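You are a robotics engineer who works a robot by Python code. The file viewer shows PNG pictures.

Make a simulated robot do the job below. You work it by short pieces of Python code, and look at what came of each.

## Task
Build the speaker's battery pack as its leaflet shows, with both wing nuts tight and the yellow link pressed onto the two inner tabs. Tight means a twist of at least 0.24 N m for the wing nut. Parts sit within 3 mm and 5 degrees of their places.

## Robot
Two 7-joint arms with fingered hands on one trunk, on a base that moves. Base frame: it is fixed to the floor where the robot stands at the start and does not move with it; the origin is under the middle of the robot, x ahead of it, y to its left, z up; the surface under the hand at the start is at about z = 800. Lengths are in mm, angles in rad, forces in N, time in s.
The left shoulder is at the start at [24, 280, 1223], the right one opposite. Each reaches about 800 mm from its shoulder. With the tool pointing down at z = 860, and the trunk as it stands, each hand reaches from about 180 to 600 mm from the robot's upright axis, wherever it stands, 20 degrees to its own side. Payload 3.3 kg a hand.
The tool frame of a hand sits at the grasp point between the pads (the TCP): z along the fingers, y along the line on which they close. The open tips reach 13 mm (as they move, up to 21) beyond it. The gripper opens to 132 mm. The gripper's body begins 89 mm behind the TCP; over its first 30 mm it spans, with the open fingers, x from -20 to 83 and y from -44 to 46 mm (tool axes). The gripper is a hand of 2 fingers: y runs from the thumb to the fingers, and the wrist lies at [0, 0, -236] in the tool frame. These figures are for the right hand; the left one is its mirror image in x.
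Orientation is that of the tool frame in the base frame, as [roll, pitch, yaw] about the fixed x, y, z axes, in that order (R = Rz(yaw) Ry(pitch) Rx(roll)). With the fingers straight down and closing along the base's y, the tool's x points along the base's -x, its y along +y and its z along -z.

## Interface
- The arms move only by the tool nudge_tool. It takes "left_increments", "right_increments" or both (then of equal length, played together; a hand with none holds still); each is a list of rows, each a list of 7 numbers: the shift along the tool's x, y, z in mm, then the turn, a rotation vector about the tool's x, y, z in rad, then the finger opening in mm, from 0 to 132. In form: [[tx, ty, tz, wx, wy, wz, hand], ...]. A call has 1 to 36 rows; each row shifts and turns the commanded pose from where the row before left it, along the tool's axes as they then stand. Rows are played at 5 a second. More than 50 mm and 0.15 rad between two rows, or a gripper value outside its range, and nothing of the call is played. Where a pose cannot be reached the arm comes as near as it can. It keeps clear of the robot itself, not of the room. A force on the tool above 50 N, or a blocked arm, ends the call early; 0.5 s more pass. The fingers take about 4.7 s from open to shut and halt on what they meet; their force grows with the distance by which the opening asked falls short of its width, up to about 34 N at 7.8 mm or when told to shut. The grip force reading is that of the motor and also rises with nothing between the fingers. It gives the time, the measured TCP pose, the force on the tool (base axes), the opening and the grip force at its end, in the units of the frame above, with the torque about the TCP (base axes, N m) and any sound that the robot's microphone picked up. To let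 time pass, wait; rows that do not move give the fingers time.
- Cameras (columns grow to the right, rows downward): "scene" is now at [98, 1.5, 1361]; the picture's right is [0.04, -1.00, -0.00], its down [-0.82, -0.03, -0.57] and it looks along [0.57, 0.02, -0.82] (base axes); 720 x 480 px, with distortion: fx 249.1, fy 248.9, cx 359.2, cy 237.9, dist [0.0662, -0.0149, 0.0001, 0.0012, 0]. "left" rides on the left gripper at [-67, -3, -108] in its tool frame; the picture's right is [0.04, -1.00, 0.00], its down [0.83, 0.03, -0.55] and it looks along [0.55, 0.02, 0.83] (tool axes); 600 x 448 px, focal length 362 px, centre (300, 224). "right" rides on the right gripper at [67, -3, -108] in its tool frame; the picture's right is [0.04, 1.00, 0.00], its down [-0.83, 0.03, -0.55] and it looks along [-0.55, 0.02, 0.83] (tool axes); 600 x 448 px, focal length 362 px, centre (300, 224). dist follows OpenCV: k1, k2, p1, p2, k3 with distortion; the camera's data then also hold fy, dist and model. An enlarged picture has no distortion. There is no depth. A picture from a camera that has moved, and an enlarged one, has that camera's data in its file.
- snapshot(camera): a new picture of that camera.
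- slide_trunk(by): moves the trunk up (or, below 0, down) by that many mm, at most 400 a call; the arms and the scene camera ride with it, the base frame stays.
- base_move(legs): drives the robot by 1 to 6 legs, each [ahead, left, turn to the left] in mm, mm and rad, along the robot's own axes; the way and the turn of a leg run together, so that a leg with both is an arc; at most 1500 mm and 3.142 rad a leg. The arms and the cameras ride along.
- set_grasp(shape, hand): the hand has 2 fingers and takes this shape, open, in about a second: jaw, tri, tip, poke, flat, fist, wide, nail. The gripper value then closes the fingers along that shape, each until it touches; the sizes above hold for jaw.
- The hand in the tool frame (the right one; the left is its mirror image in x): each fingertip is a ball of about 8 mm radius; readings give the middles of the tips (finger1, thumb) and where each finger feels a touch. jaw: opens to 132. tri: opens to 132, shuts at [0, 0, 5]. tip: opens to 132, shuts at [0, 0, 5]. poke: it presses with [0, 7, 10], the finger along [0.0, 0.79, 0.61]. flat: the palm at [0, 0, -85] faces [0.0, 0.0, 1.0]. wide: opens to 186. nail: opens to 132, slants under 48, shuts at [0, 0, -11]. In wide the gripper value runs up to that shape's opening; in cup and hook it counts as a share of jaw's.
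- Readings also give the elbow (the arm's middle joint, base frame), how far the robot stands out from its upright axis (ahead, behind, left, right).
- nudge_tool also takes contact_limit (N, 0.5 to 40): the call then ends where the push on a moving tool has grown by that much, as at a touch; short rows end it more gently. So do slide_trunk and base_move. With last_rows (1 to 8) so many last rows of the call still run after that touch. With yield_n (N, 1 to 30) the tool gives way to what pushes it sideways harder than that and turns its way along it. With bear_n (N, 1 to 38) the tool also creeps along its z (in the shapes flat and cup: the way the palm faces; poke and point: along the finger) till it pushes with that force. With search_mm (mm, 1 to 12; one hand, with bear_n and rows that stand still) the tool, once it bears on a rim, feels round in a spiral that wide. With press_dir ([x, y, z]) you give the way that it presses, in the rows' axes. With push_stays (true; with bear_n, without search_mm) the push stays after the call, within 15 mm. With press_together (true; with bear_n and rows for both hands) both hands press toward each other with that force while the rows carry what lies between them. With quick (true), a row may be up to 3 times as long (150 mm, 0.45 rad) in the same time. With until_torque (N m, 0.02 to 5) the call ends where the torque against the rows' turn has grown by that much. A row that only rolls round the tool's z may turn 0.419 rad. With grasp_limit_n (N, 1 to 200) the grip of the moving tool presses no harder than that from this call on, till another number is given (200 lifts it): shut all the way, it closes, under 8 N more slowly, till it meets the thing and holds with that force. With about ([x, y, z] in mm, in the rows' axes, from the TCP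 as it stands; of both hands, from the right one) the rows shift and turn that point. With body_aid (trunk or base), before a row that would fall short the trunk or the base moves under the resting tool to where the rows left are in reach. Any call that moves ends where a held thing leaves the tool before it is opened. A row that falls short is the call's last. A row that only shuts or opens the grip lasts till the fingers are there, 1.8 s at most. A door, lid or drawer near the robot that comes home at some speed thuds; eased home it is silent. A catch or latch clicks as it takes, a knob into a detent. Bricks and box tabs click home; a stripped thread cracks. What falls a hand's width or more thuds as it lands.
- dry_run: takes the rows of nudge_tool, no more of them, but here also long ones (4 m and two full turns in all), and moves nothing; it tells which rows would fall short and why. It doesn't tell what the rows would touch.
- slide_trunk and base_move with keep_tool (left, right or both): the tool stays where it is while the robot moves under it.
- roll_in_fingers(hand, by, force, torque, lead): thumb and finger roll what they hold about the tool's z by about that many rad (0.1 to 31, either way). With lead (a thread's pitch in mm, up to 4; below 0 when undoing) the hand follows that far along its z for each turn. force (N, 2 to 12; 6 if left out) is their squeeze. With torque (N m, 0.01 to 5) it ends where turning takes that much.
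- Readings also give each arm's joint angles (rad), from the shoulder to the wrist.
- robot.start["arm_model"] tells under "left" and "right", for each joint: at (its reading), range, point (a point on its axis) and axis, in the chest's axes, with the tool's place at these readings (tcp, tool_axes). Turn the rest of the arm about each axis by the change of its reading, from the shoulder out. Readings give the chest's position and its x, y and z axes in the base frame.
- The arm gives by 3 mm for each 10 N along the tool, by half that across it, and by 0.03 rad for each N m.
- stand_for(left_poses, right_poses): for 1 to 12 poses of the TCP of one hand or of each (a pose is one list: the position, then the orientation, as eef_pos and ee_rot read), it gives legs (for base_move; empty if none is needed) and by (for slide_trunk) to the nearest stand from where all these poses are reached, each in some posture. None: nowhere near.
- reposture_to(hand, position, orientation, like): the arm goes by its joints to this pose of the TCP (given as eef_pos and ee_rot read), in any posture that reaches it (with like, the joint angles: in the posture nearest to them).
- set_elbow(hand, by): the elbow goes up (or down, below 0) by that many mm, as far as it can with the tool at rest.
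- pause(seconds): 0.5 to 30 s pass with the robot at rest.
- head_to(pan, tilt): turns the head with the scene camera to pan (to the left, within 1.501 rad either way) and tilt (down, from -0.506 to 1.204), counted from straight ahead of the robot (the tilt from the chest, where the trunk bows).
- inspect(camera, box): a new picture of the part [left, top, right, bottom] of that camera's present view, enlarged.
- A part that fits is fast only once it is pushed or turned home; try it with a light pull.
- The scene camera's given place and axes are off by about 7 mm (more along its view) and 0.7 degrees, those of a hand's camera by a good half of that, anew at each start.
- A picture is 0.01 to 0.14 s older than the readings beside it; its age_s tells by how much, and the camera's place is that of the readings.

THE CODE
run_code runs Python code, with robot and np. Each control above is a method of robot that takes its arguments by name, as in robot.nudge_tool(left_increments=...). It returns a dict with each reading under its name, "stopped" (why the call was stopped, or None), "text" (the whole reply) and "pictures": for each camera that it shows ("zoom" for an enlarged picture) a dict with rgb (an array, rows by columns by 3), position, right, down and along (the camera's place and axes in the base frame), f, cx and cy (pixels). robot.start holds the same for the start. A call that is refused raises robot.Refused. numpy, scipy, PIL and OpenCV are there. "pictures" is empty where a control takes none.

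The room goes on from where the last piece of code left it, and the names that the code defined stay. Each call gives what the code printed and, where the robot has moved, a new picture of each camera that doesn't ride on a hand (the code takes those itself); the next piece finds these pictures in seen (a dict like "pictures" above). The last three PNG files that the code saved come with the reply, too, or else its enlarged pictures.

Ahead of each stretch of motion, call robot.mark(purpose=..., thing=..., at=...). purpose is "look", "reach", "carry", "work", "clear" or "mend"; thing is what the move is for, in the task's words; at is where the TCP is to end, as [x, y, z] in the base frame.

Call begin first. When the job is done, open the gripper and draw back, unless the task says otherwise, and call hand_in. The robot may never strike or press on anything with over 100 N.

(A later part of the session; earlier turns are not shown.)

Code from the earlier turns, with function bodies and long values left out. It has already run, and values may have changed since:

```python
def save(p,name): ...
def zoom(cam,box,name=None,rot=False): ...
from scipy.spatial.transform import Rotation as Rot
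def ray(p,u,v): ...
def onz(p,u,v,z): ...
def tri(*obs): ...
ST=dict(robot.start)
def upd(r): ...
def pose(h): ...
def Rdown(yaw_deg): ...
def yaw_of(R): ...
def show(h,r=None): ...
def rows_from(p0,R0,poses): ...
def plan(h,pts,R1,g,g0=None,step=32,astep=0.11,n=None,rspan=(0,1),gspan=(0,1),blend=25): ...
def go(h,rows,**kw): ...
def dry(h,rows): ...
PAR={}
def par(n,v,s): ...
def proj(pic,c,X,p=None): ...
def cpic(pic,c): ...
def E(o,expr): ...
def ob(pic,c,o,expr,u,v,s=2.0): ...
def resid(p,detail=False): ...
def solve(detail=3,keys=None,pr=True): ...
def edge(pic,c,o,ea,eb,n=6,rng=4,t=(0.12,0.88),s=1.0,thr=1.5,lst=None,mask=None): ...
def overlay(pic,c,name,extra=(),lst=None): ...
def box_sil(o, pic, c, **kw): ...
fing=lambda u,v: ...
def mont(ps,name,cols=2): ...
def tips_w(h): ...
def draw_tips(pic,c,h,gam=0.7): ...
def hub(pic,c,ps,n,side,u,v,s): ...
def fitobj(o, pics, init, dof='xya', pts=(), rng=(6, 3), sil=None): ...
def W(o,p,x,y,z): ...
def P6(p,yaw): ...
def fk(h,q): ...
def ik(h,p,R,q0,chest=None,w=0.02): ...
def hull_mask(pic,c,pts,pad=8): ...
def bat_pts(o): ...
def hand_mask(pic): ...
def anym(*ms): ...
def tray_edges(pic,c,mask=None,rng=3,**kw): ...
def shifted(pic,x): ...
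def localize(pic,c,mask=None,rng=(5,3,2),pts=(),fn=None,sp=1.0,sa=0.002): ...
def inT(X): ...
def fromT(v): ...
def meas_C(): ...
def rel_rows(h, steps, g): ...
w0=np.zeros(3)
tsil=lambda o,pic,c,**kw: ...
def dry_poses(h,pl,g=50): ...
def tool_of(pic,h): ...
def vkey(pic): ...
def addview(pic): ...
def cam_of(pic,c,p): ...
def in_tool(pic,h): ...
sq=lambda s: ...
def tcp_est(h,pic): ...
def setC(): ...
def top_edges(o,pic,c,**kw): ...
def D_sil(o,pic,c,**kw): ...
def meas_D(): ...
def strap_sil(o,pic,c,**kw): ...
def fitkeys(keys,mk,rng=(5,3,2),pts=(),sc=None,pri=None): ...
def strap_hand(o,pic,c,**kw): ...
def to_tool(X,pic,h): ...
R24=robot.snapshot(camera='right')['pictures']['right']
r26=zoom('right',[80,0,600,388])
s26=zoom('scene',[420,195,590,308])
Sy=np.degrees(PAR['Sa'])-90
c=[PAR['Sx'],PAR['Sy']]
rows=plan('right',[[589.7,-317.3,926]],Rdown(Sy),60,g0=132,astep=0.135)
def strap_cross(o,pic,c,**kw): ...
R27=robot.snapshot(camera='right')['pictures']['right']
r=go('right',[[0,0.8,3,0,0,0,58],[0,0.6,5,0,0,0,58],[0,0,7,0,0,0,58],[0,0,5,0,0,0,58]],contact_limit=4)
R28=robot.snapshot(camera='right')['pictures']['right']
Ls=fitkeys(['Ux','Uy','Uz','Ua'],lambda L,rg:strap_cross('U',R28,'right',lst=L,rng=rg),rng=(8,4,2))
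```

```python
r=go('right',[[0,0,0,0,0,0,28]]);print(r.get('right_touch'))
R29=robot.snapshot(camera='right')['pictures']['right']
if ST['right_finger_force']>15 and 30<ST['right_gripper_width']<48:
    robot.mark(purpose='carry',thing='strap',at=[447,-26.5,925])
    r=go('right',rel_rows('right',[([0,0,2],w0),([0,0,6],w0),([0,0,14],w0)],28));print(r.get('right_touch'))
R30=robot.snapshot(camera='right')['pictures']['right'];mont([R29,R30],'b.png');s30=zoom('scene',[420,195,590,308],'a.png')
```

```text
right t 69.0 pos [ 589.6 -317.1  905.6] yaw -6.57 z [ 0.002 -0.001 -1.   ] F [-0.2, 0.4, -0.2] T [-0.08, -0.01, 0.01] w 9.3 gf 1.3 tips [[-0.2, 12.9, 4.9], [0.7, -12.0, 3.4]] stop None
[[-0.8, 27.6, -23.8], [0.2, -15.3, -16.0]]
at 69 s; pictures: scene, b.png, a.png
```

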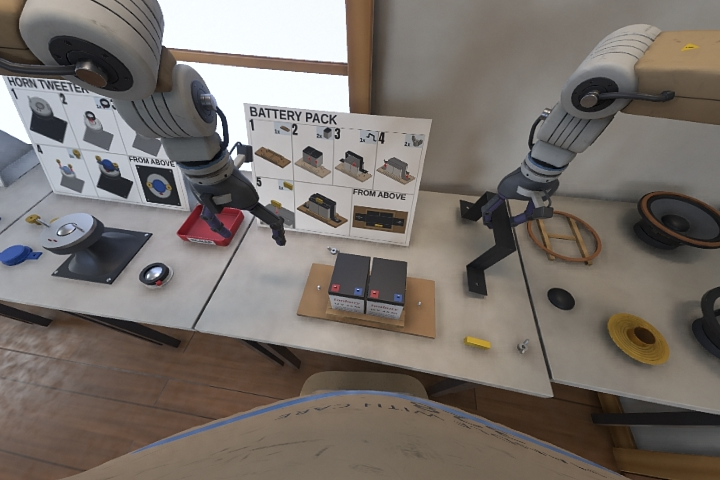

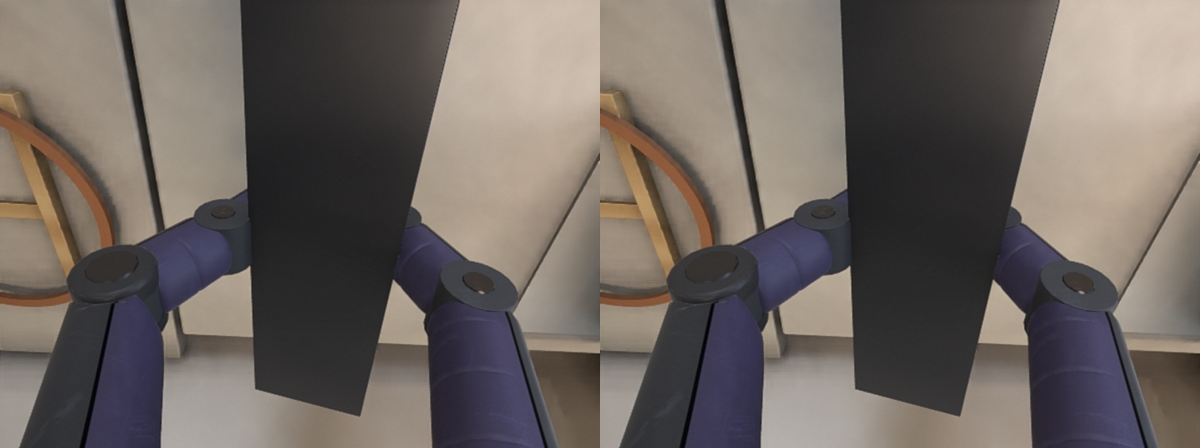

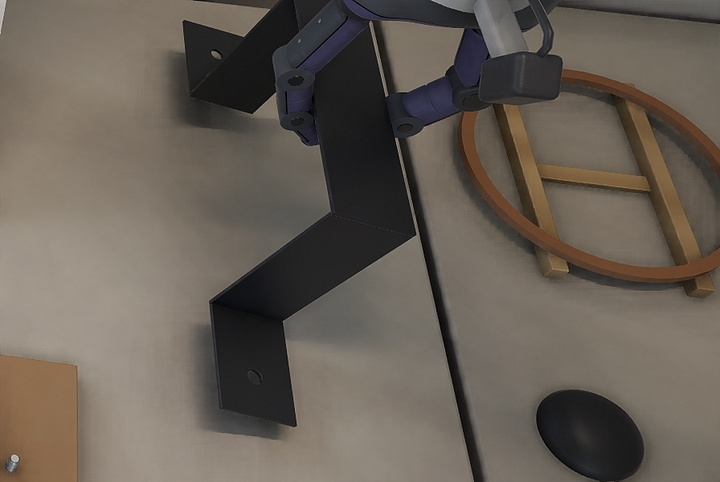

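```python
print([l for l in r['text'].split('\n') if not l.startswith(('left','chest'))])
s31=zoom('scene',[440,190,560,305]);R31=robot.snapshot(camera='right')['pictures']['right']
PAR.update(Ux=PAR['Sx']+3,Uy=PAR['Sy']+24,Uz=22,Ua=PAR['Sa'],Up=0,Uq=-0.18)
pts=[(s30,'scene',E('U',e),u,v) for e,u,v in[('sw,se,2',219,408),('-sw,se,2',296,426),('sw,sl,2',211,302),('-sw,sl,2',283,320),('sw,sl,sH',331,211),('-sw,sl,sH',416,235),('sw,-se,2',183,20),('0,sy,2',255,377),('0,-sy,2',217,54)]]+[(R30,'right',E('U',e),u,v) for e,u,v in[('-sw,-sl,sH',255,389),('sw,-sl,sH',360.5,415.5)]]
Ls=fitkeys(['Ux','Uy','Uz','Ua','Up','Uq'],lambda L,rg:None,rng=(1,),pts=pts)
Ls=fitkeys(['Ux','Uy','Uz','Ua','Up','Uq'],lambda L,rg:strap_cross('U',R31,'right',lst=L,rng=rg),rng=(6,3),pts=pts);overlay(R31,'right','a.png',lst=Ls);save(s31,'b.png')
for e in('sw,0,sH-1','-sw,0,sH-1'): print(to_tool(E('U',e)(PAR),R31,'right'))
for e in('-sw,se,0','-sw,-se,0','sw,se,0','sw,-se,0'): print(E('U',e)(PAR))
zoom('scene',[475,195,535,240],'c.png');
ct=cpic(in_tool(R31,'right'),'right')
def onx(c,u,v,x): o,d=ray(c,u,v);return o+d*(x-o[0])/d[0]
print('hubs',onx(ct,223,211,9.3),onx(ct,111,266,10.6),onx(ct,479,283,9.9))
ct=cpic(in_tool(R28,'right'),'right');print('hubs58',onx(ct,150,212,9.3),onx(ct,35,283,10.6),onx(ct,465,220,9.3),onx(ct,546,300,9.9))
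ct=cpic(in_tool(R24,'right'),'right');print('hubs wide',onx(ct,20,211,9.3),onx(ct,582,241,9.3))
```

```text
['t: 69.0', 'right_eef_pos: [589.6, -317.1, 905.6]', 'right_ee_rot: [-3.141, 0.002, 3.027]', 'right_contact_force: [-0.2, 0.4, -0.2]', 'right_mean force: [-0.06, -0.25, -0.11]', 'right_ft_torque: [-0.08, -0.01, 0.01]', 'right_gripper_width: 9.3', 'right_finger_force: 1.3', 'right_shape: jaw', 'right_fingertips: [[-0.2, 12.9, 4.9], [0.7, -12.0, 3.4]]', 'right_touch: [[-0.8, 27.6, -23.8], [0.2, -15.3, -16.0]]', 'right_joint angles: [1.801, 0.487, -2.046, 1.34, -1.244, 0.26, 0.972]', 'right_elbow: [415.6, -421.8, 1266.1]', "right joints allow a turn about the tool's z of: [2.094, -4.189]", 'trunk travel left (down, up): [-504.0, 257.0]', 'robot x, y, heading: [119.8, -23.0, 0.006]', 'stands out: [515.0, 309.0, 458.0, 470.0]', 'head pan, tilt: [0.037, 0.956]']
{'Ux': 595.32, 'Uy': -287.04, 'Uz': 25.86, 'Ua': np.float64(83.43), 'Up': np.float64(-1.28), 'Uq': np.float64(-13.21)} med 1.04 22
{'Ux': 596.22, 'Uy': -287.56, 'Uz': 24.87, 'Ua': np.float64(83.49), 'Up': np.float64(-1.48), 'Uq': np.float64(-12.9)} med 0.51 50
[  0.779  27.967 -24.396]
[  0.611 -15.229 -14.362]
[ 456.59  -292.976  816.543]
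[ 731.076 -325.107  823.637]
[ 461.363 -250.013  826.445]
[ 735.849 -282.144  833.539]
hubs [  9.3   -23.003 -13.071] [ 10.6   -43.573 -40.855] [  9.9    42.19  -41.282]
hubs58 [  9.3   -43.831 -15.203] [ 10.6   -57.01  -47.232] [  9.3    49.777 -12.724] [  9.9    55.413 -46.112]
hubs wide [  9.3   -79.843 -17.377] [  9.3    79.967 -21.438]
at 69 s; pictures: a.png, b.png, c.png
```

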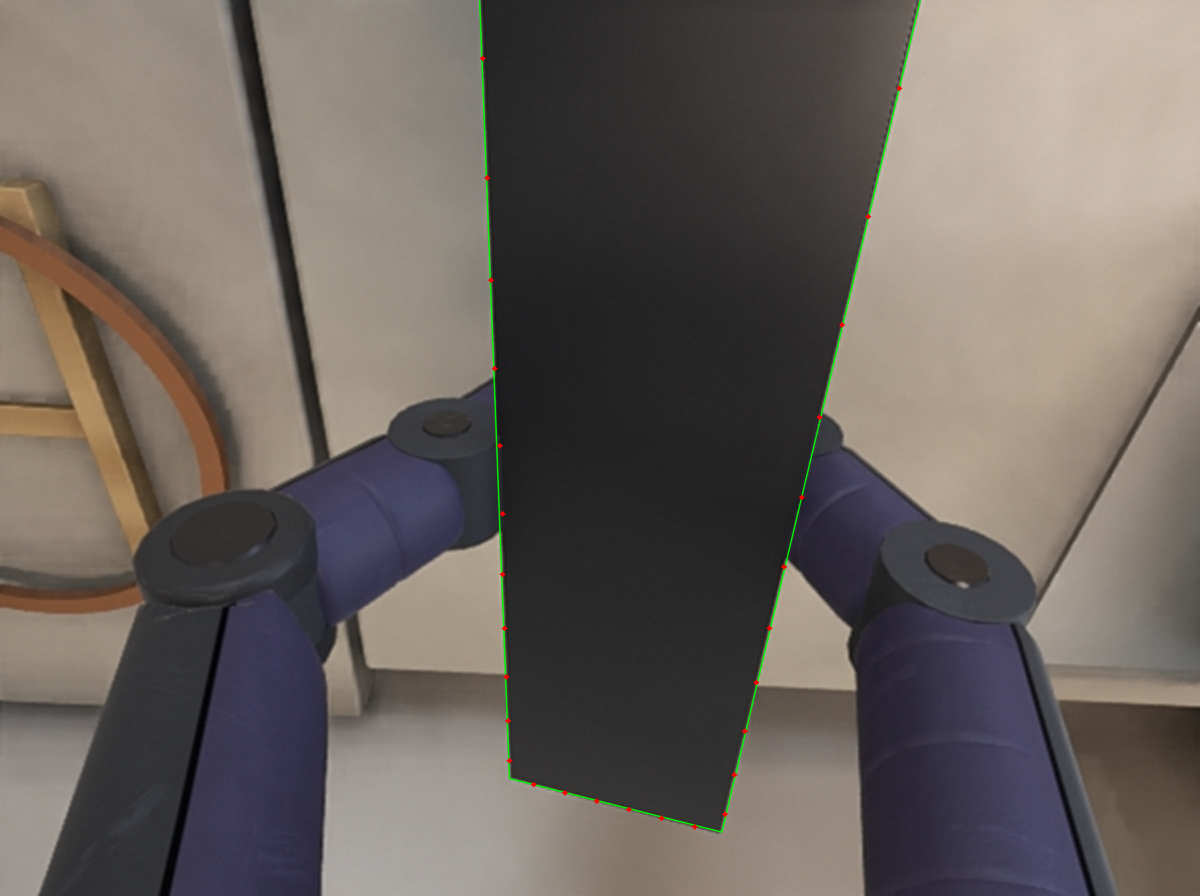

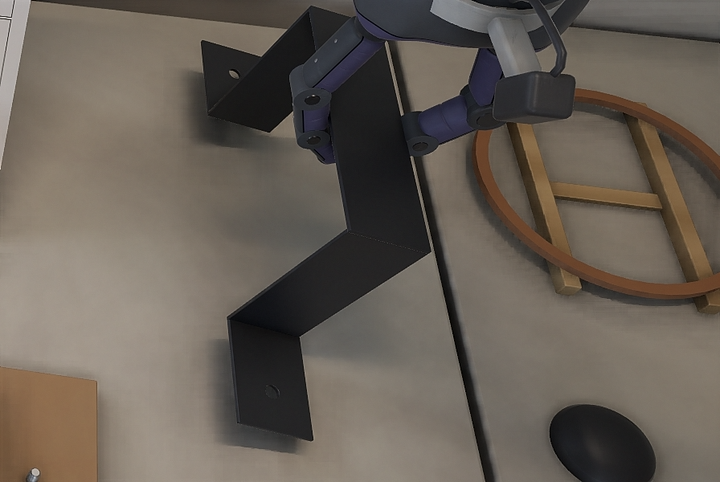

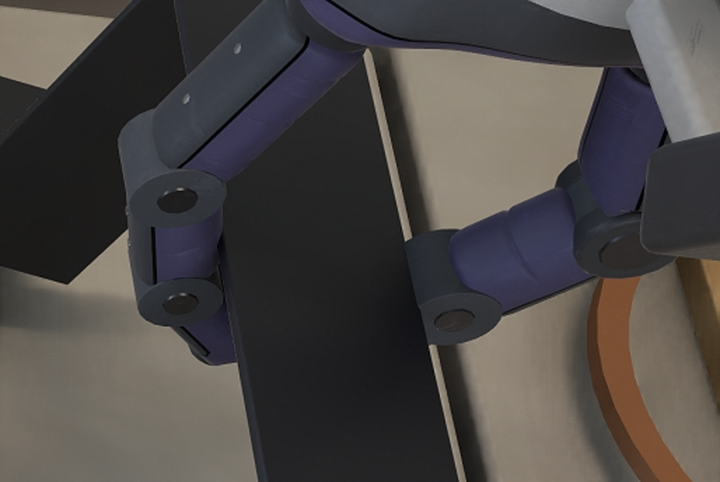

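```python
def Rof(o): return Rot.from_euler('z',PAR[o+'a'])*Rot.from_rotvec([PAR.get(o+'p',0),PAR.get(o+'q',0),0])
p,R=pose('right');top=E('U','0,0,sH')(PAR);Rfix=Rot.from_euler('z',PAR['Ua'])*Rof('U').inv()
top1=np.array([top[0],top[1],904.3]);p1=top1+Rfix.apply(p-top);R1=Rfix*R;print(top,p1,Rfix.as_rotvec())
rows=plan('right',[p1],R1,28,n=7,rspan=(0,0.8));dry('right',rows)
robot.mark(purpose='mend',thing='strap',at=list(map(float,p1)))
r=go('right',rows);print(r.get('right_touch'))
s32=zoom('scene',[420,195,590,308],'b.png');R32=robot.snapshot(camera='right')['pictures']['right'];save(R32,'a.png')
```

```text
[ 590.944 -310.29   926.207] [ 588.593 -321.439  885.78 ] [-0.221  0.051  0.   ]
every row is in reach
right fingertips at the last pose, as now bent (base frame): [[590.0, -309.0, 878.0], [587.0, -334.0, 885.0]]
right t 71.6 pos [ 588.5 -320.7  886.2] yaw -6.58 z [-0.051 -0.217 -0.975] F [0.2, -1.6, -0.2] T [0.03, 0.02, 0.04] w 11.2 gf 1.0 tips [[0.0, 14.1, 4.8], [-0.2, -13.9, 5.2]] stop None
[[0.0, 26.7, -21.7], [0.5, -17.0, -15.7]]
at 72 s; pictures: scene, b.png, a.png
```

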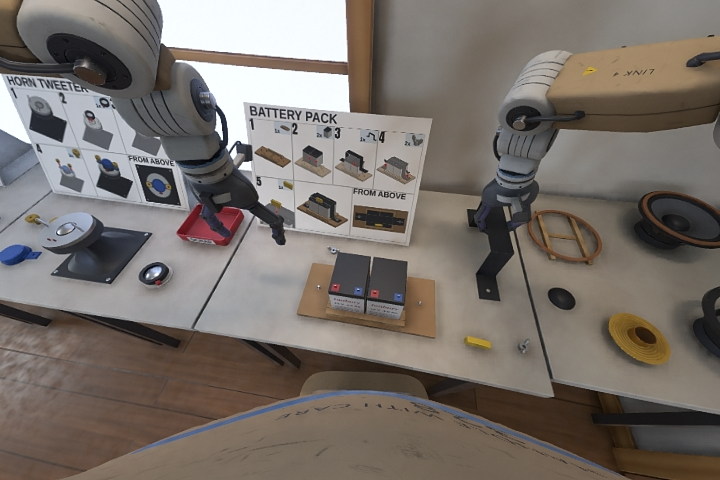

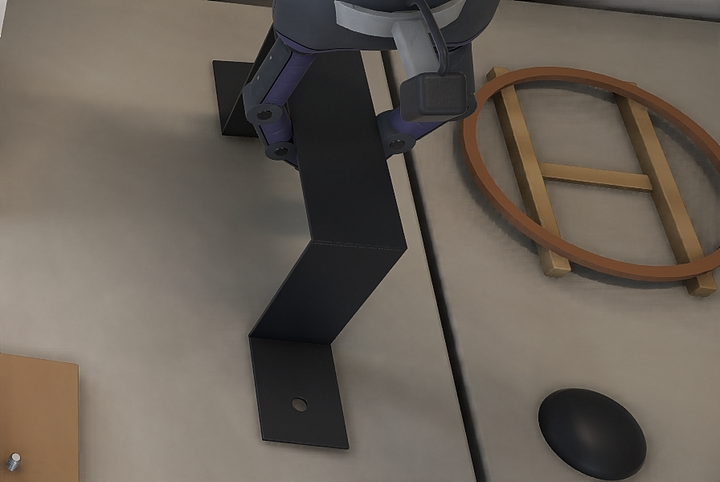

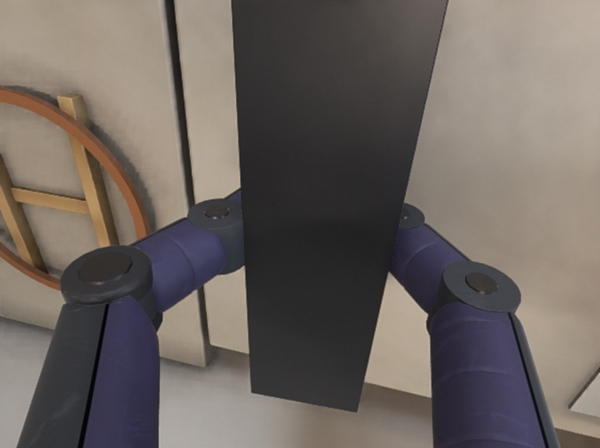

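```python
PAR.update(Ux=590,Uy=-315,Uz=1,Up=0,Uq=0.05)
pts=[(s32,'scene',E('U',e),u,v) for e,u,v in[('sw,se,2',262,439),('-sw,se,2',349,447),('sw,sl,2',249,336),('-sw,sl,2',331,344),('sw,sl,sH',311,240),('-sw,sl,sH',407,249),('sw,-se,2',212,61)]]+[(R32,'right',E('U',e),u,v) for e,u,v in[('-sw,-sl,sH',251,393),('sw,-sl,sH',357.5,411.5)]]
fitkeys(['Ux','Uy','Uz','Ua','Up','Uq'],lambda L,rg:None,rng=(1,),pts=pts)
Ls=fitkeys(['Ux','Uy','Uz','Ua','Up','Uq'],lambda L,rg:strap_cross('U',R32,'right',lst=L,rng=rg),rng=(6,3),pts=pts)
for e in('sw,0,sH-1','-sw,0,sH-1'): print(to_tool(E('U',e)(PAR),R32,'right'))
for e in('-sw,se,0','-sw,-se,0','sw,se,0','sw,-se,0','0,0,sH'): print(E('U',e)(PAR))
```

```text
{'Ux': 589.53, 'Uy': -317.17, 'Uz': 0.97, 'Ua': np.float64(83.8), 'Up': np.float64(0.14), 'Uq': np.float64(3.65)} med 0.96 18
{'Ux': 590.32, 'Uy': -318.04, 'Uz': 0.25, 'Ua': np.float64(83.58), 'Up': np.float64(-0.08), 'Uq': np.float64(4.36)} med 0.48 46
[ -0.002  26.878 -21.777]
[ -0.253 -16.994 -15.306]
[ 450.489 -324.55   801.924]
[ 725.206 -355.471  802.296]
[ 455.44  -280.609  798.554]
[ 730.156 -311.53   798.926]
[ 591.067 -310.184  903.947]
at 72 s; pictures: none, as the robot has not moved
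```

```python
robot.mark(purpose='mend',thing='strap',at=[590.3,-318,907])
p,R=pose('right');R1=Rdown(-6.5);p1=np.array([590.3,-318,907.5]);rv=(R.inv()*R1).as_rotvec()
pl=[]
for i in range(8): pl.append((p+np.array([0,-4,0])*(i+1)/8,R,64))
pa=pl[-1][0]
for t in(0.1,0.3,0.5,0.7,0.9,1): pl.append((pa+(p1-pa)*t,R*Rot.from_rotvec(rv*t),64))
r=go('right',rows_from(p,R,pl));print(r.get('right_touch'))
s33=zoom('scene',[420,195,590,308]);R33=robot.snapshot(camera='right')['pictures']['right']
PAR.update(Sx=590,Sy=-318);Ls=fitobj('S',[(s33,'scene',lambda u,v:v<170)],{},sil=strap_sil,rng=(7,4,3));overlay(s33,'scene','b.png',lst=Ls)
PAR.update(Ux=PAR['Sx'],Uy=PAR['Sy'],Uz=-1,Ua=PAR['Sa'],Up=0,Uq=0)
Ls=fitkeys(['Ux','Uy','Uz','Ua'],lambda L,rg:strap_cross('U',R33,'right',lst=L,rng=rg),rng=(8,4,2));overlay(R33,'right','a.png',lst=Ls)
print('top in tool',to_tool(E('U','0,0,sH')(PAR),R33,'right'),tcp_est('right',R33))
```

```text
right t 75.5 pos [ 590.2 -318.5  905.8] yaw -6.39 z [-0.001 -0.009 -1.   ] F [-0.5, -0.3, -1.3] T [-0.02, 0.01, -0.02] w 64.2 gf 0.1 tips [[-0.3, 39.6, 4.6], [1.1, -40.8, 4.8]] stop None
None
S {'x': 589.67, 'y': -317.19, 'a': np.float64(83.62)} med 0.4 29
{'Ux': 590.6, 'Uy': -316.42, 'Uz': -0.68, 'Ua': np.float64(83.48)} med 0.07 28
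top in tool [-0.973  0.619  3.958] [ 589.796 -317.75   906.49 ]
at 76 s; pictures: scene, b.png, a.png
```

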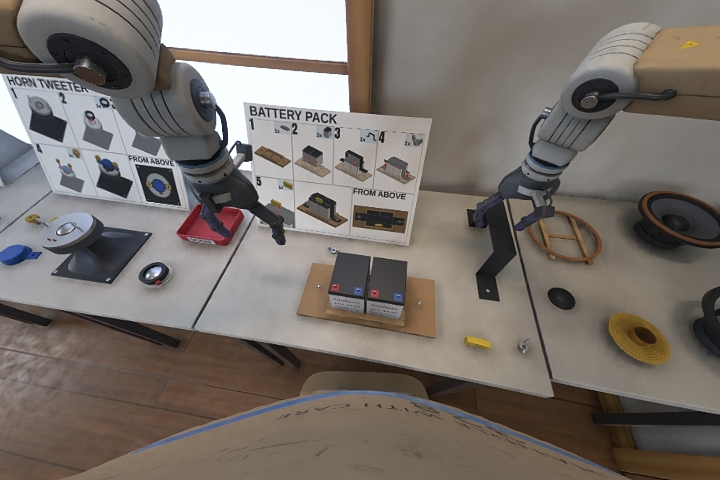

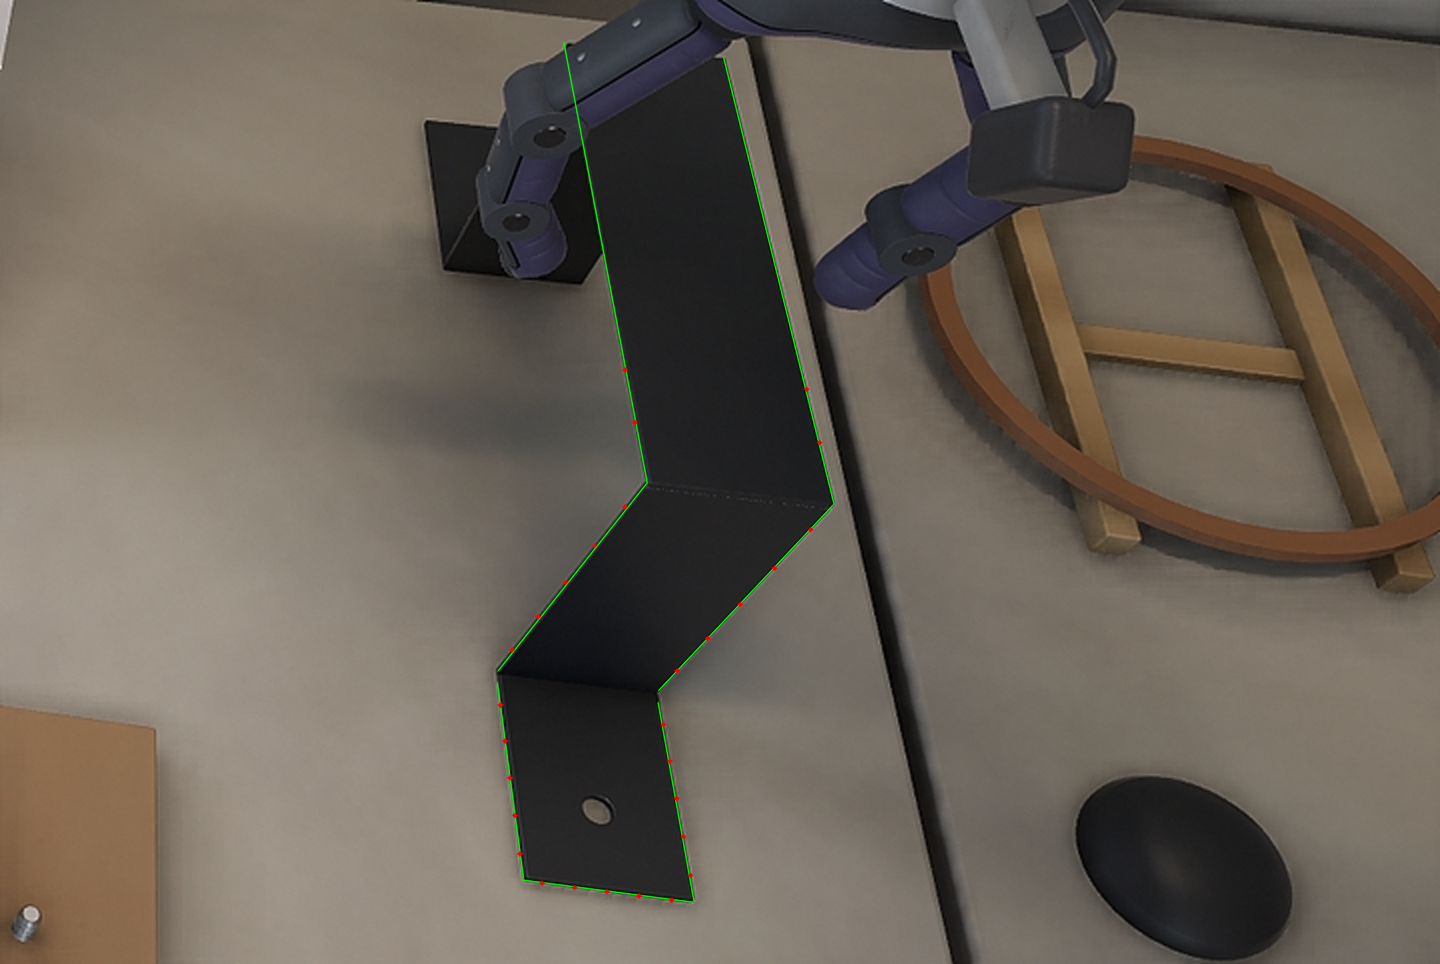

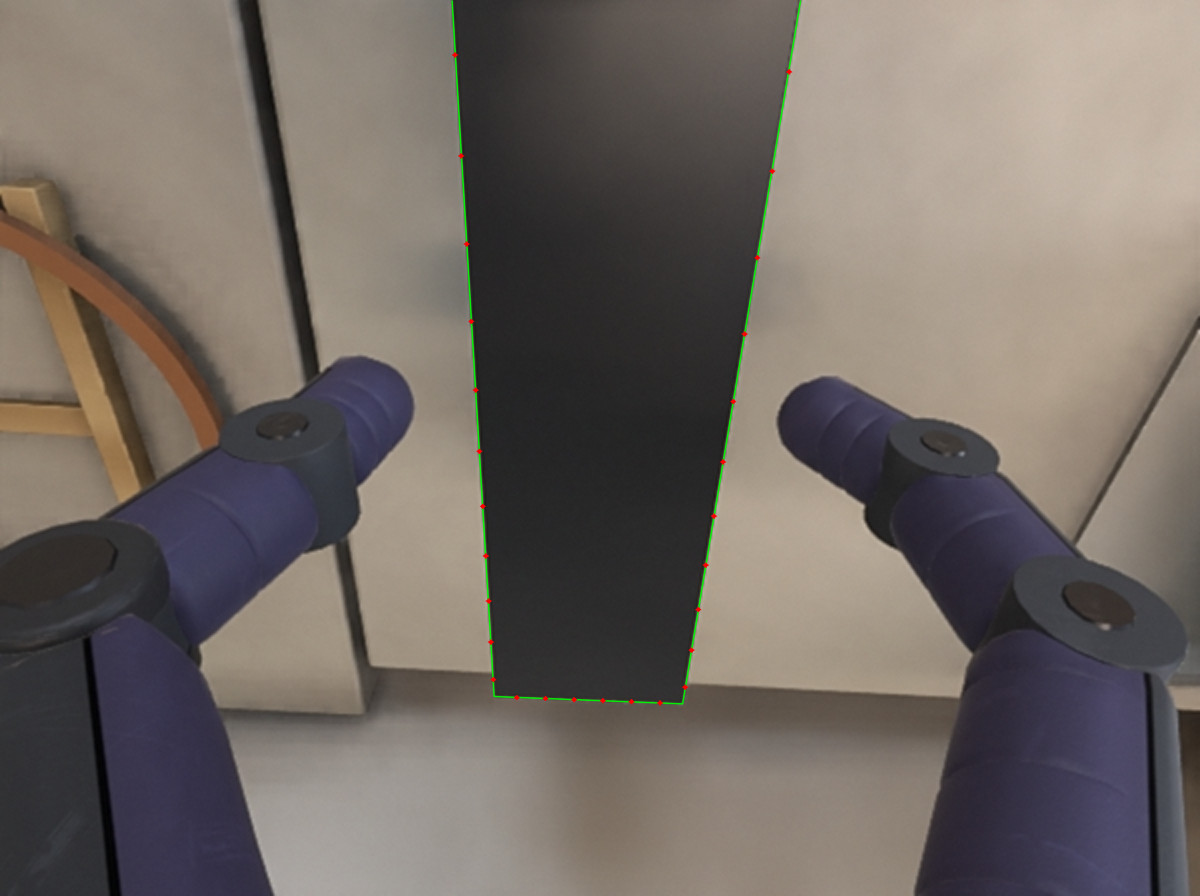

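```python
robot.mark(purpose='reach',thing='strap',at=[590,-317,906.3])
r=go('right',[[0,0.8,0.2,0,0,0,54],[0,0,0,0,0,0,0]],grasp_limit_n=5);print(r.get('right_touch'))
R34=robot.snapshot(camera='right')['pictures']['right']
Ls=fitkeys(['Ux','Uy','Uz','Ua','Up','Uq'],lambda L,rg:strap_cross('U',R34,'right',lst=L,rng=rg),rng=(8,4,2));overlay(R34,'right','a.png',lst=Ls)
print('top in tool',to_tool(E('U','0,0,sH')(PAR),R34,'right'),tcp_est('right',R34))
```

```text
right t 77.2 pos [ 590.2 -318.1  905.6] yaw -6.39 z [-0.001 -0.009 -1.   ] F [-0.3, 0.8, 0.0] T [0.01, -0.01, 0.0] w 39.4 gf 5.1 tips [[0.0, 27.4, 5.8], [-0.1, -28.3, 5.5]] stop None
[[-0.7, 22.6, 4.3], [-0.2, -21.2, 4.2]]
{'Ux': 590.51, 'Uy': -316.69, 'Uz': -0.75, 'Ua': np.float64(83.45), 'Up': np.float64(0.23), 'Uq': np.float64(0.11)} med 0.04 27
top in tool [-1.383  0.227  3.757] [ 589.846 -317.35   906.29 ]
at 77 s; pictures: scene, a.png
```

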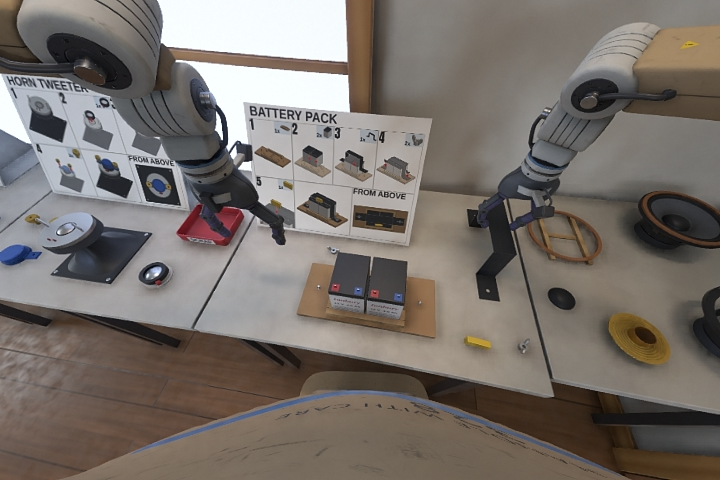

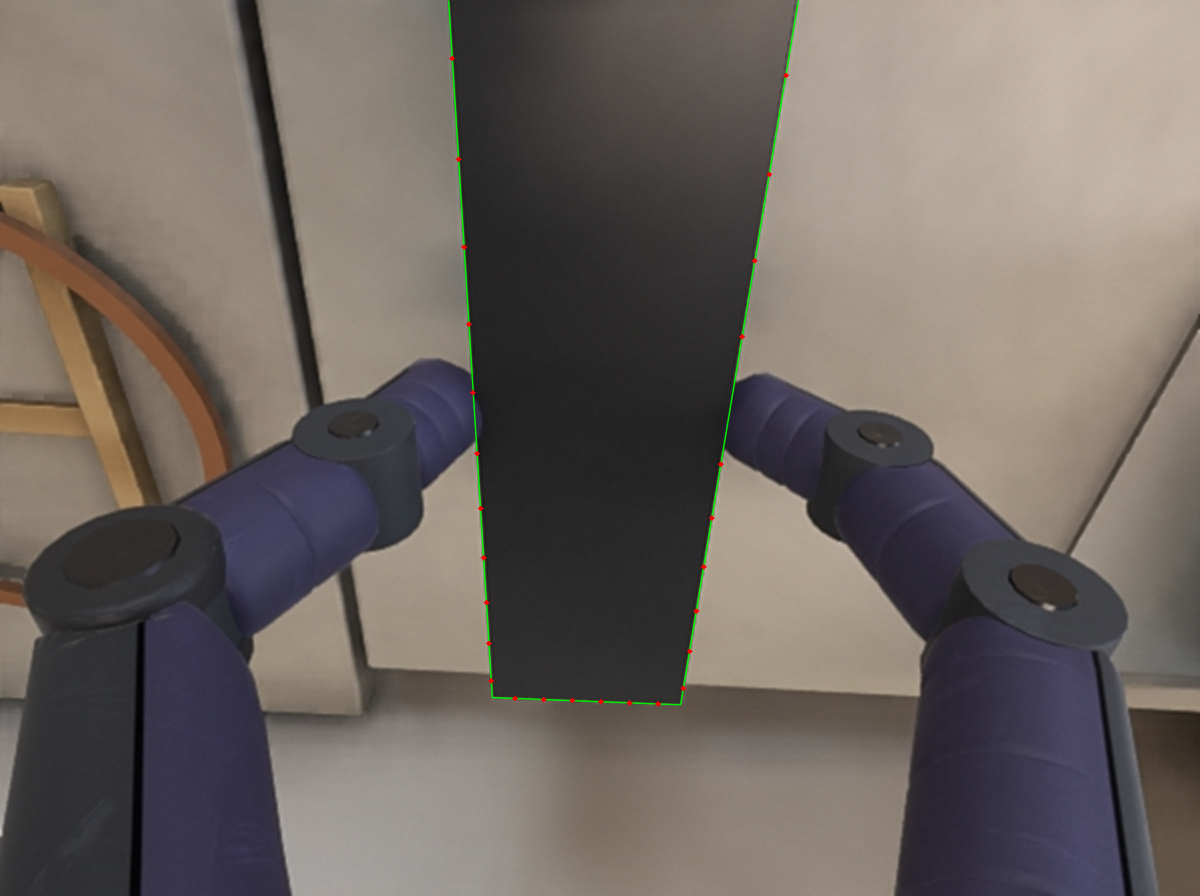

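```python
robot.mark(purpose='carry',thing='strap',at=[447,-26.5,925])
r=go('right',rel_rows('right',[([0,0,2],w0),([0,0,6],w0),([0,0,12],w0),([0,0,18],w0)],0));print(r.get('right_touch'))
R35=robot.snapshot(camera='right')['pictures']['right'];PAR['Uz']+=18
Ls=fitkeys(['Ux','Uy','Uz','Ua','Up','Uq'],lambda L,rg:strap_cross('U',R35,'right',lst=L,rng=rg),rng=(8,4,2));overlay(R35,'right','a.png',lst=Ls)
print('top in tool',to_tool(E('U','0,0,sH')(PAR),R35,'right'),tcp_est('right',R35));s35=zoom('scene',[420,195,590,308],'b.png')
```

```text
right t 78.5 pos [ 591.1 -317.6  923.2] yaw -6.39 z [-0.001 -0.009 -1.   ] F [0.6, -0.1, 0.5] T [0.04, 0.01, -0.01] w 26.7 gf 0.0 tips [[0.4, 18.6, 4.8], [0.2, -22.6, 5.4]] stop stopped in row 4 (right hand): the held thing left the tool; the commanded pose is now the measured one
None
{'Ux': 605.8, 'Uy': -320.55, 'Uz': 9.64, 'Ua': np.float64(83.53), 'Up': np.float64(6.09), 'Uq': np.float64(0.62)} med 0.19 13
top in tool [-26.791  -1.546  10.384] [ 590.796 -316.95   923.34 ]
at 79 s; pictures: scene, a.png, b.png
```

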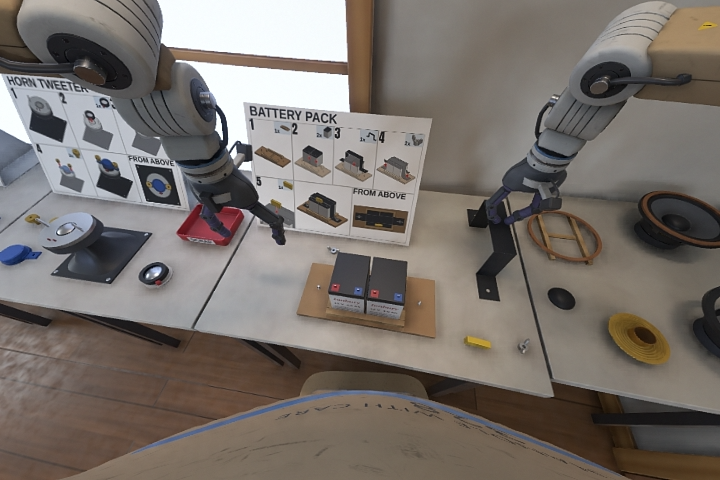

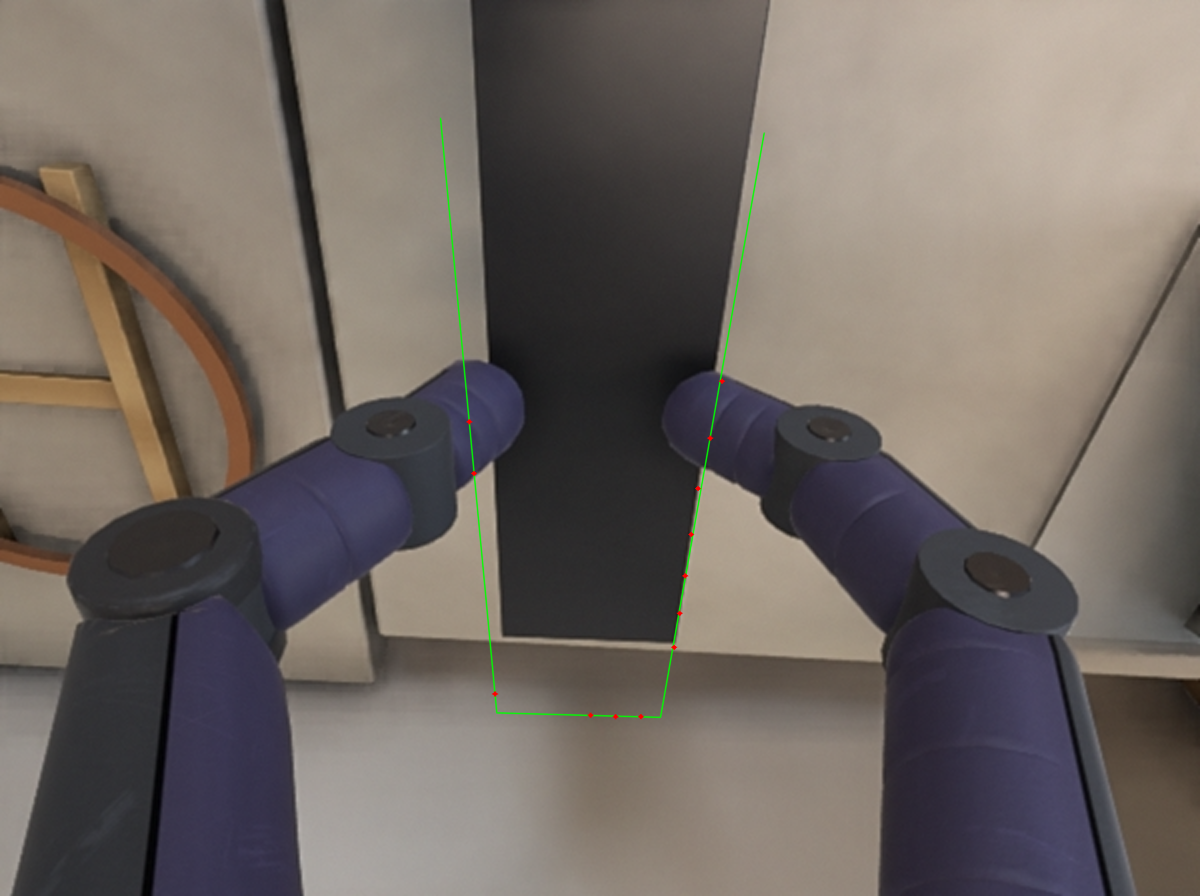

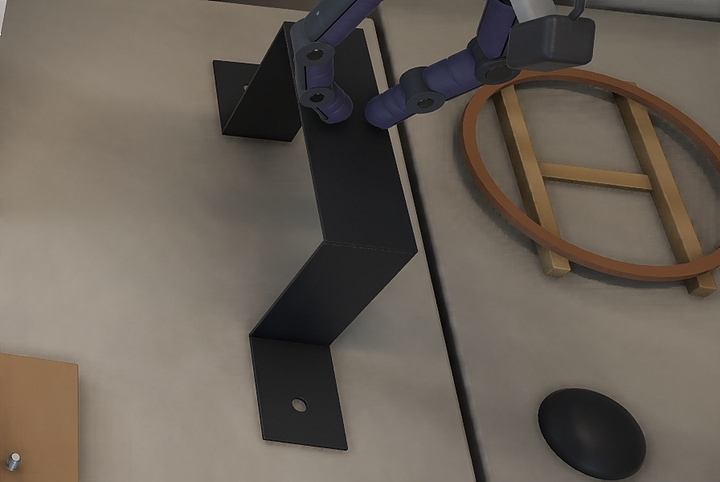

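```python
s36=zoom('scene',[420,195,590,308]);Ls=fitobj('S',[(s36,'scene',lambda u,v:v<170)],{},sil=strap_sil,rng=(7,4,3))
robot.mark(purpose='mend',thing='strap',at=[590,-317.2,899.5])
r=go('right',[[0,0,0,0,0,0,57]])
R36=robot.snapshot(camera='right')['pictures']['right']
PAR.update(Ux=PAR['Sx'],Uy=PAR['Sy'],Uz=-1,Ua=PAR['Sa'],Up=0,Uq=0)
Ls=fitkeys(['Ux','Uy','Uz','Ua'],lambda L,rg:strap_cross('U',R36,'right',lst=L,rng=rg),rng=(8,4,2))
tt=to_tool(E('U','0,0,sH')(PAR),R36,'right');print('top in tool',tt,tcp_est('right',R36))
if ST['right_gripper_width']>50:
    d=np.array([PAR['Sx']+.3,PAR['Sy'],899.5])-tcp_est('right',R36);print(d)
    r=go('right',rel_rows('right',[(d*t,w0) for t in(.2,.5,.8,1)],57),contact_limit=4)
    R37=robot.snapshot(camera='right')['pictures']['right']
    Ls=fitkeys(['Ux','Uy','Uz','Ua'],lambda L,rg:strap_cross('U',R37,'right',lst=L,rng=rg),rng=(8,4,2));overlay(R37,'right','a.png',lst=Ls)
    print('top in tool',to_tool(E('U','0,0,sH')(PAR),R37,'right'),tcp_est('right',R37))
```

```text
S {'x': 590.07, 'y': -317.55, 'a': np.float64(83.66)} med 0.41 29
right t 80.1 pos [ 591.1 -317.6  923.1] yaw -6.39 z [-0.001 -0.009 -1.   ] F [-0.5, 0.0, -0.3] T [-0.01, 0.0, 0.02] w 55.8 gf 0.2 tips [[0.0, 36.1, 4.8], [-0.8, -37.3, 4.4]] stop None
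{'Ux': 590.73, 'Uy': -316.0, 'Uz': -2.24, 'Ua': np.float64(83.48)} med 0.08 28
top in tool [-0.286  0.244 21.688] [ 590.796 -316.95   923.29 ]
[ -0.423  -0.596 -23.79 ]
right t 81.4 pos [ 590.5 -317.3  899.3] yaw -6.39 z [-0.003 -0.01  -1.   ] F [0.4, -0.3, -0.7] T [-0.02, 0.01, 0.02] w 55.8 gf 0.0 tips [[0.0, 36.1, 4.8], [-0.8, -37.3, 4.4]] stop None
{'Ux': 590.72, 'Uy': -317.15, 'Uz': -1.26, 'Ua': np.float64(83.51)} med 0.11 28
top in tool [-1.01   0.545 -2.615] [ 590.076 -317.546  899.721]
at 81 s; pictures: scene, a.png
```

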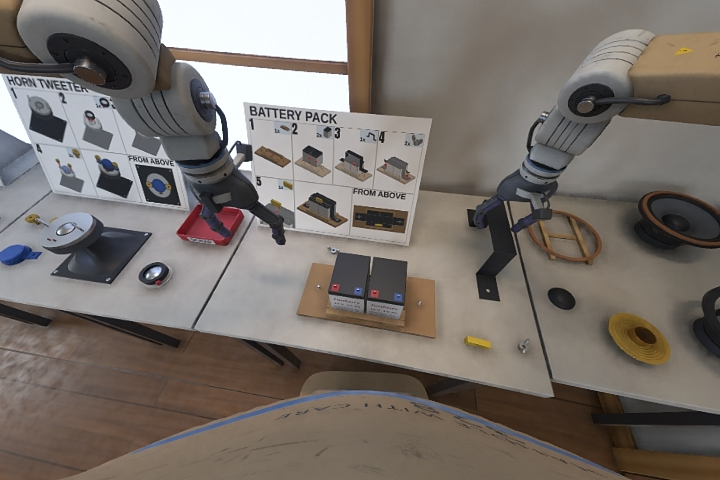

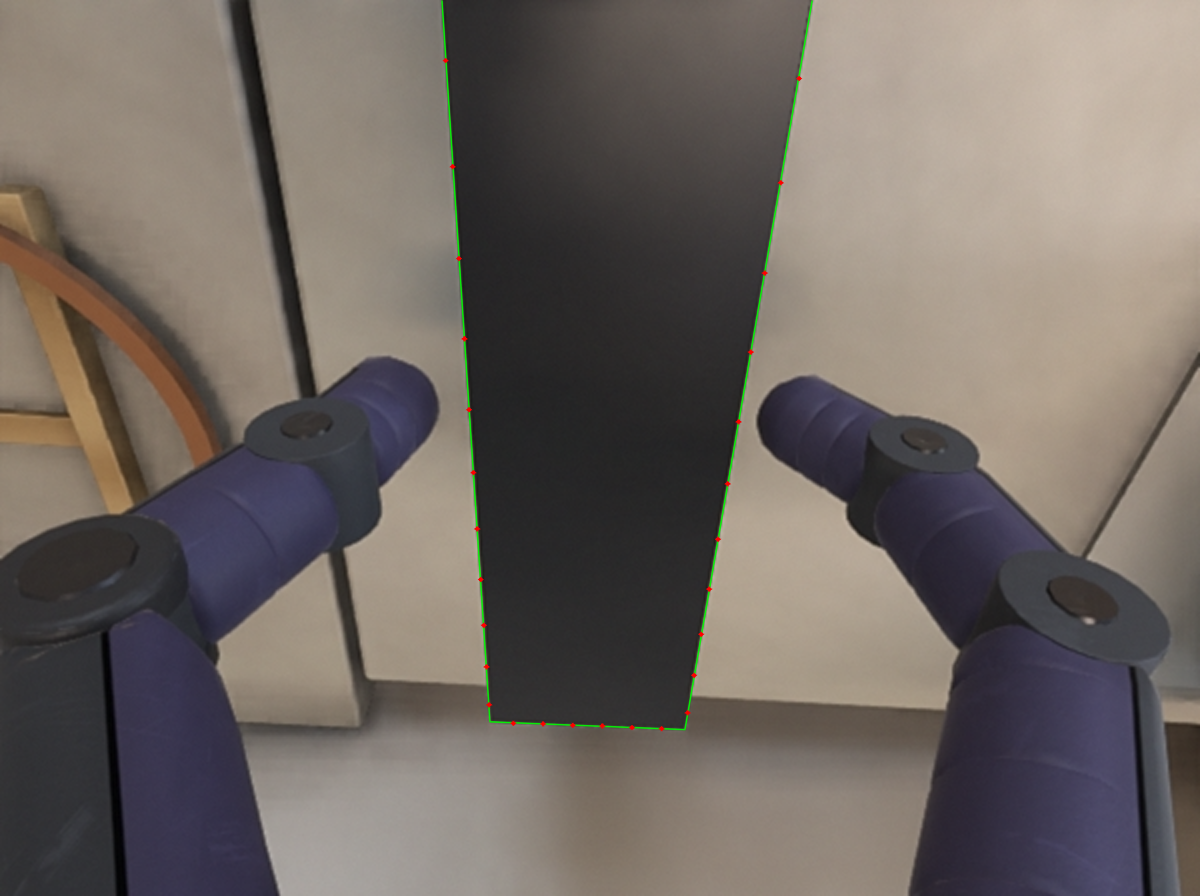

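```python
def strap_in_hand(name='a.png',rng=(8,4,2)):
    global UT
    pic=robot.snapshot(camera='right')['pictures']['right'];q=in_tool(pic,'right')
    # pose of the strap in a tool-fixed upright frame
    Rm=Rdown(0).as_matrix();w=dict(q);w.update(position=Rm@q['position']+[0,0,PAR['zt']],right=Rm@q['right'],down=Rm@q['down'],along=Rm@q['along'])
    def mk(L,rg):
        for s in('','-'): edge(w,'right','H',f'{s}sw,-sl,0',f'{s}sw,sl,0',n=14,t=(.04,.96),lst=L,rng=rg)
        edge(w,'right','H','-sw,-sl,0','sw,-sl,0',n=8,lst=L,rng=rg)
    Ls=fitkeys(['Hx','Hy','Hz','Ha','Hp','Hq'],mk,rng=rng)
    if name: overlay(w,'right',name,lst=Ls)
    return pic
PAR.update(Hx=1,Hy=.5,Hz=2.6,Ha=np.pi/2,Hp=0,Hq=0)
r=go('right',[[0,0.7,0,0,0,0,46],[0,0,0,0,0,0,0]],grasp_limit_n=3);print(r.get('right_touch'))
R38=strap_in_hand()
```

```text
right t 83.6 pos [ 591.1 -317.3  899.6] yaw -6.39 z [-0.001 -0.009 -1.   ] F [0.4, 0.4, 0.0] T [-0.01, -0.02, 0.0] w 33.1 gf 3.0 tips [[0.0, 24.4, 5.0], [0.3, -25.7, 4.5]] stop None
[[-0.3, 23.2, -2.8], [-0.9, -21.4, -2.0]]
{'Hx': 1.27, 'Hy': 1.02, 'Hz': 2.88, 'Ha': np.float64(89.94), 'Hp': np.float64(0.17), 'Hq': np.float64(-0.03)} med 0.04 34
at 84 s; pictures: scene, a.png
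```

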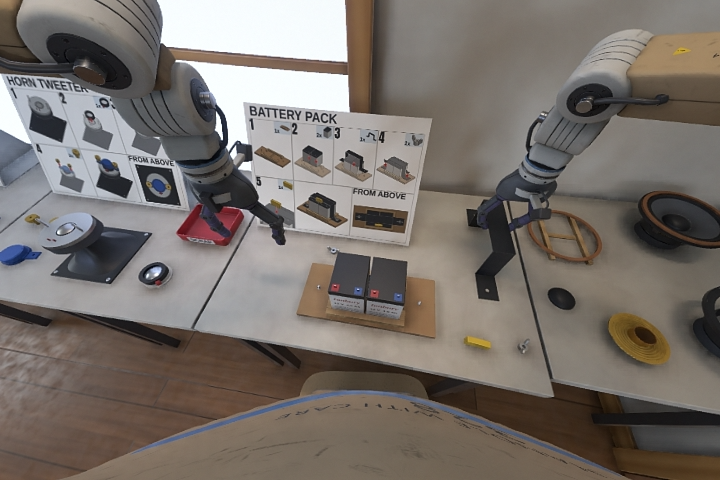

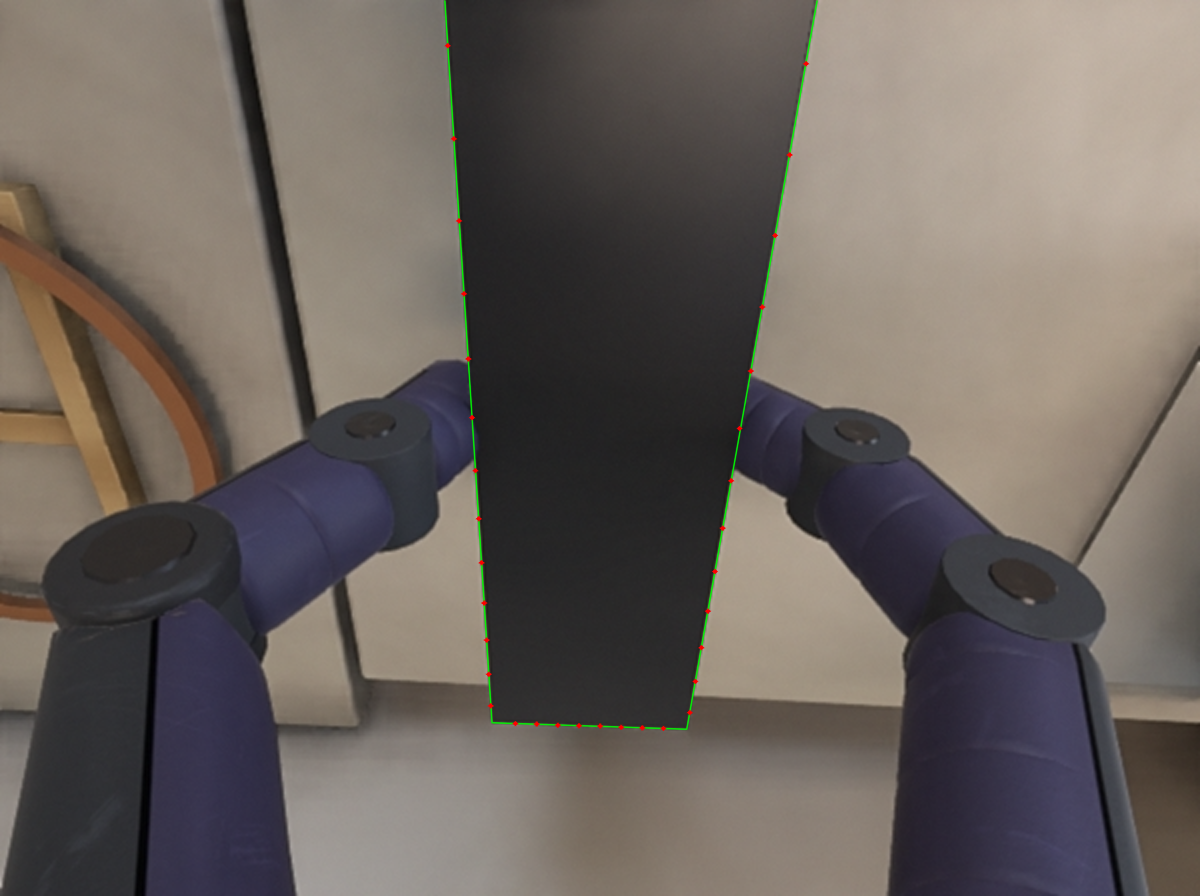

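```python
robot.mark(purpose='carry',thing='strap',at=[447,-26.5,925])
r=go('right',rel_rows('right',[([0,0,2],w0),([0,0,6],w0),([0,0,11],w0)],0));print(r.get('right_touch'))
R39=strap_in_hand(rng=(14,8,4,2));s39=zoom('scene',[420,195,590,308],'b.png')
```

```text
right t 84.7 pos [ 588.6 -316.6  910.6] yaw -6.39 z [-0.001 -0.009 -1.   ] F [1.7, 0.2, -4.2] T [0.0, 0.03, 0.01] w 33.1 gf 3.0 tips [[0.0, 24.4, 5.0], [0.3, -25.7, 4.5]] stop None
[[-0.2, 23.8, -2.8], [0.7, -20.3, -1.8]]
{'Hx': 1.27, 'Hy': 1.32, 'Hz': 2.65, 'Ha': np.float64(89.97), 'Hp': np.float64(-0.17), 'Hq': np.float64(-1.27)} med 0.05 34
at 85 s; pictures: scene, a.png, b.png
```

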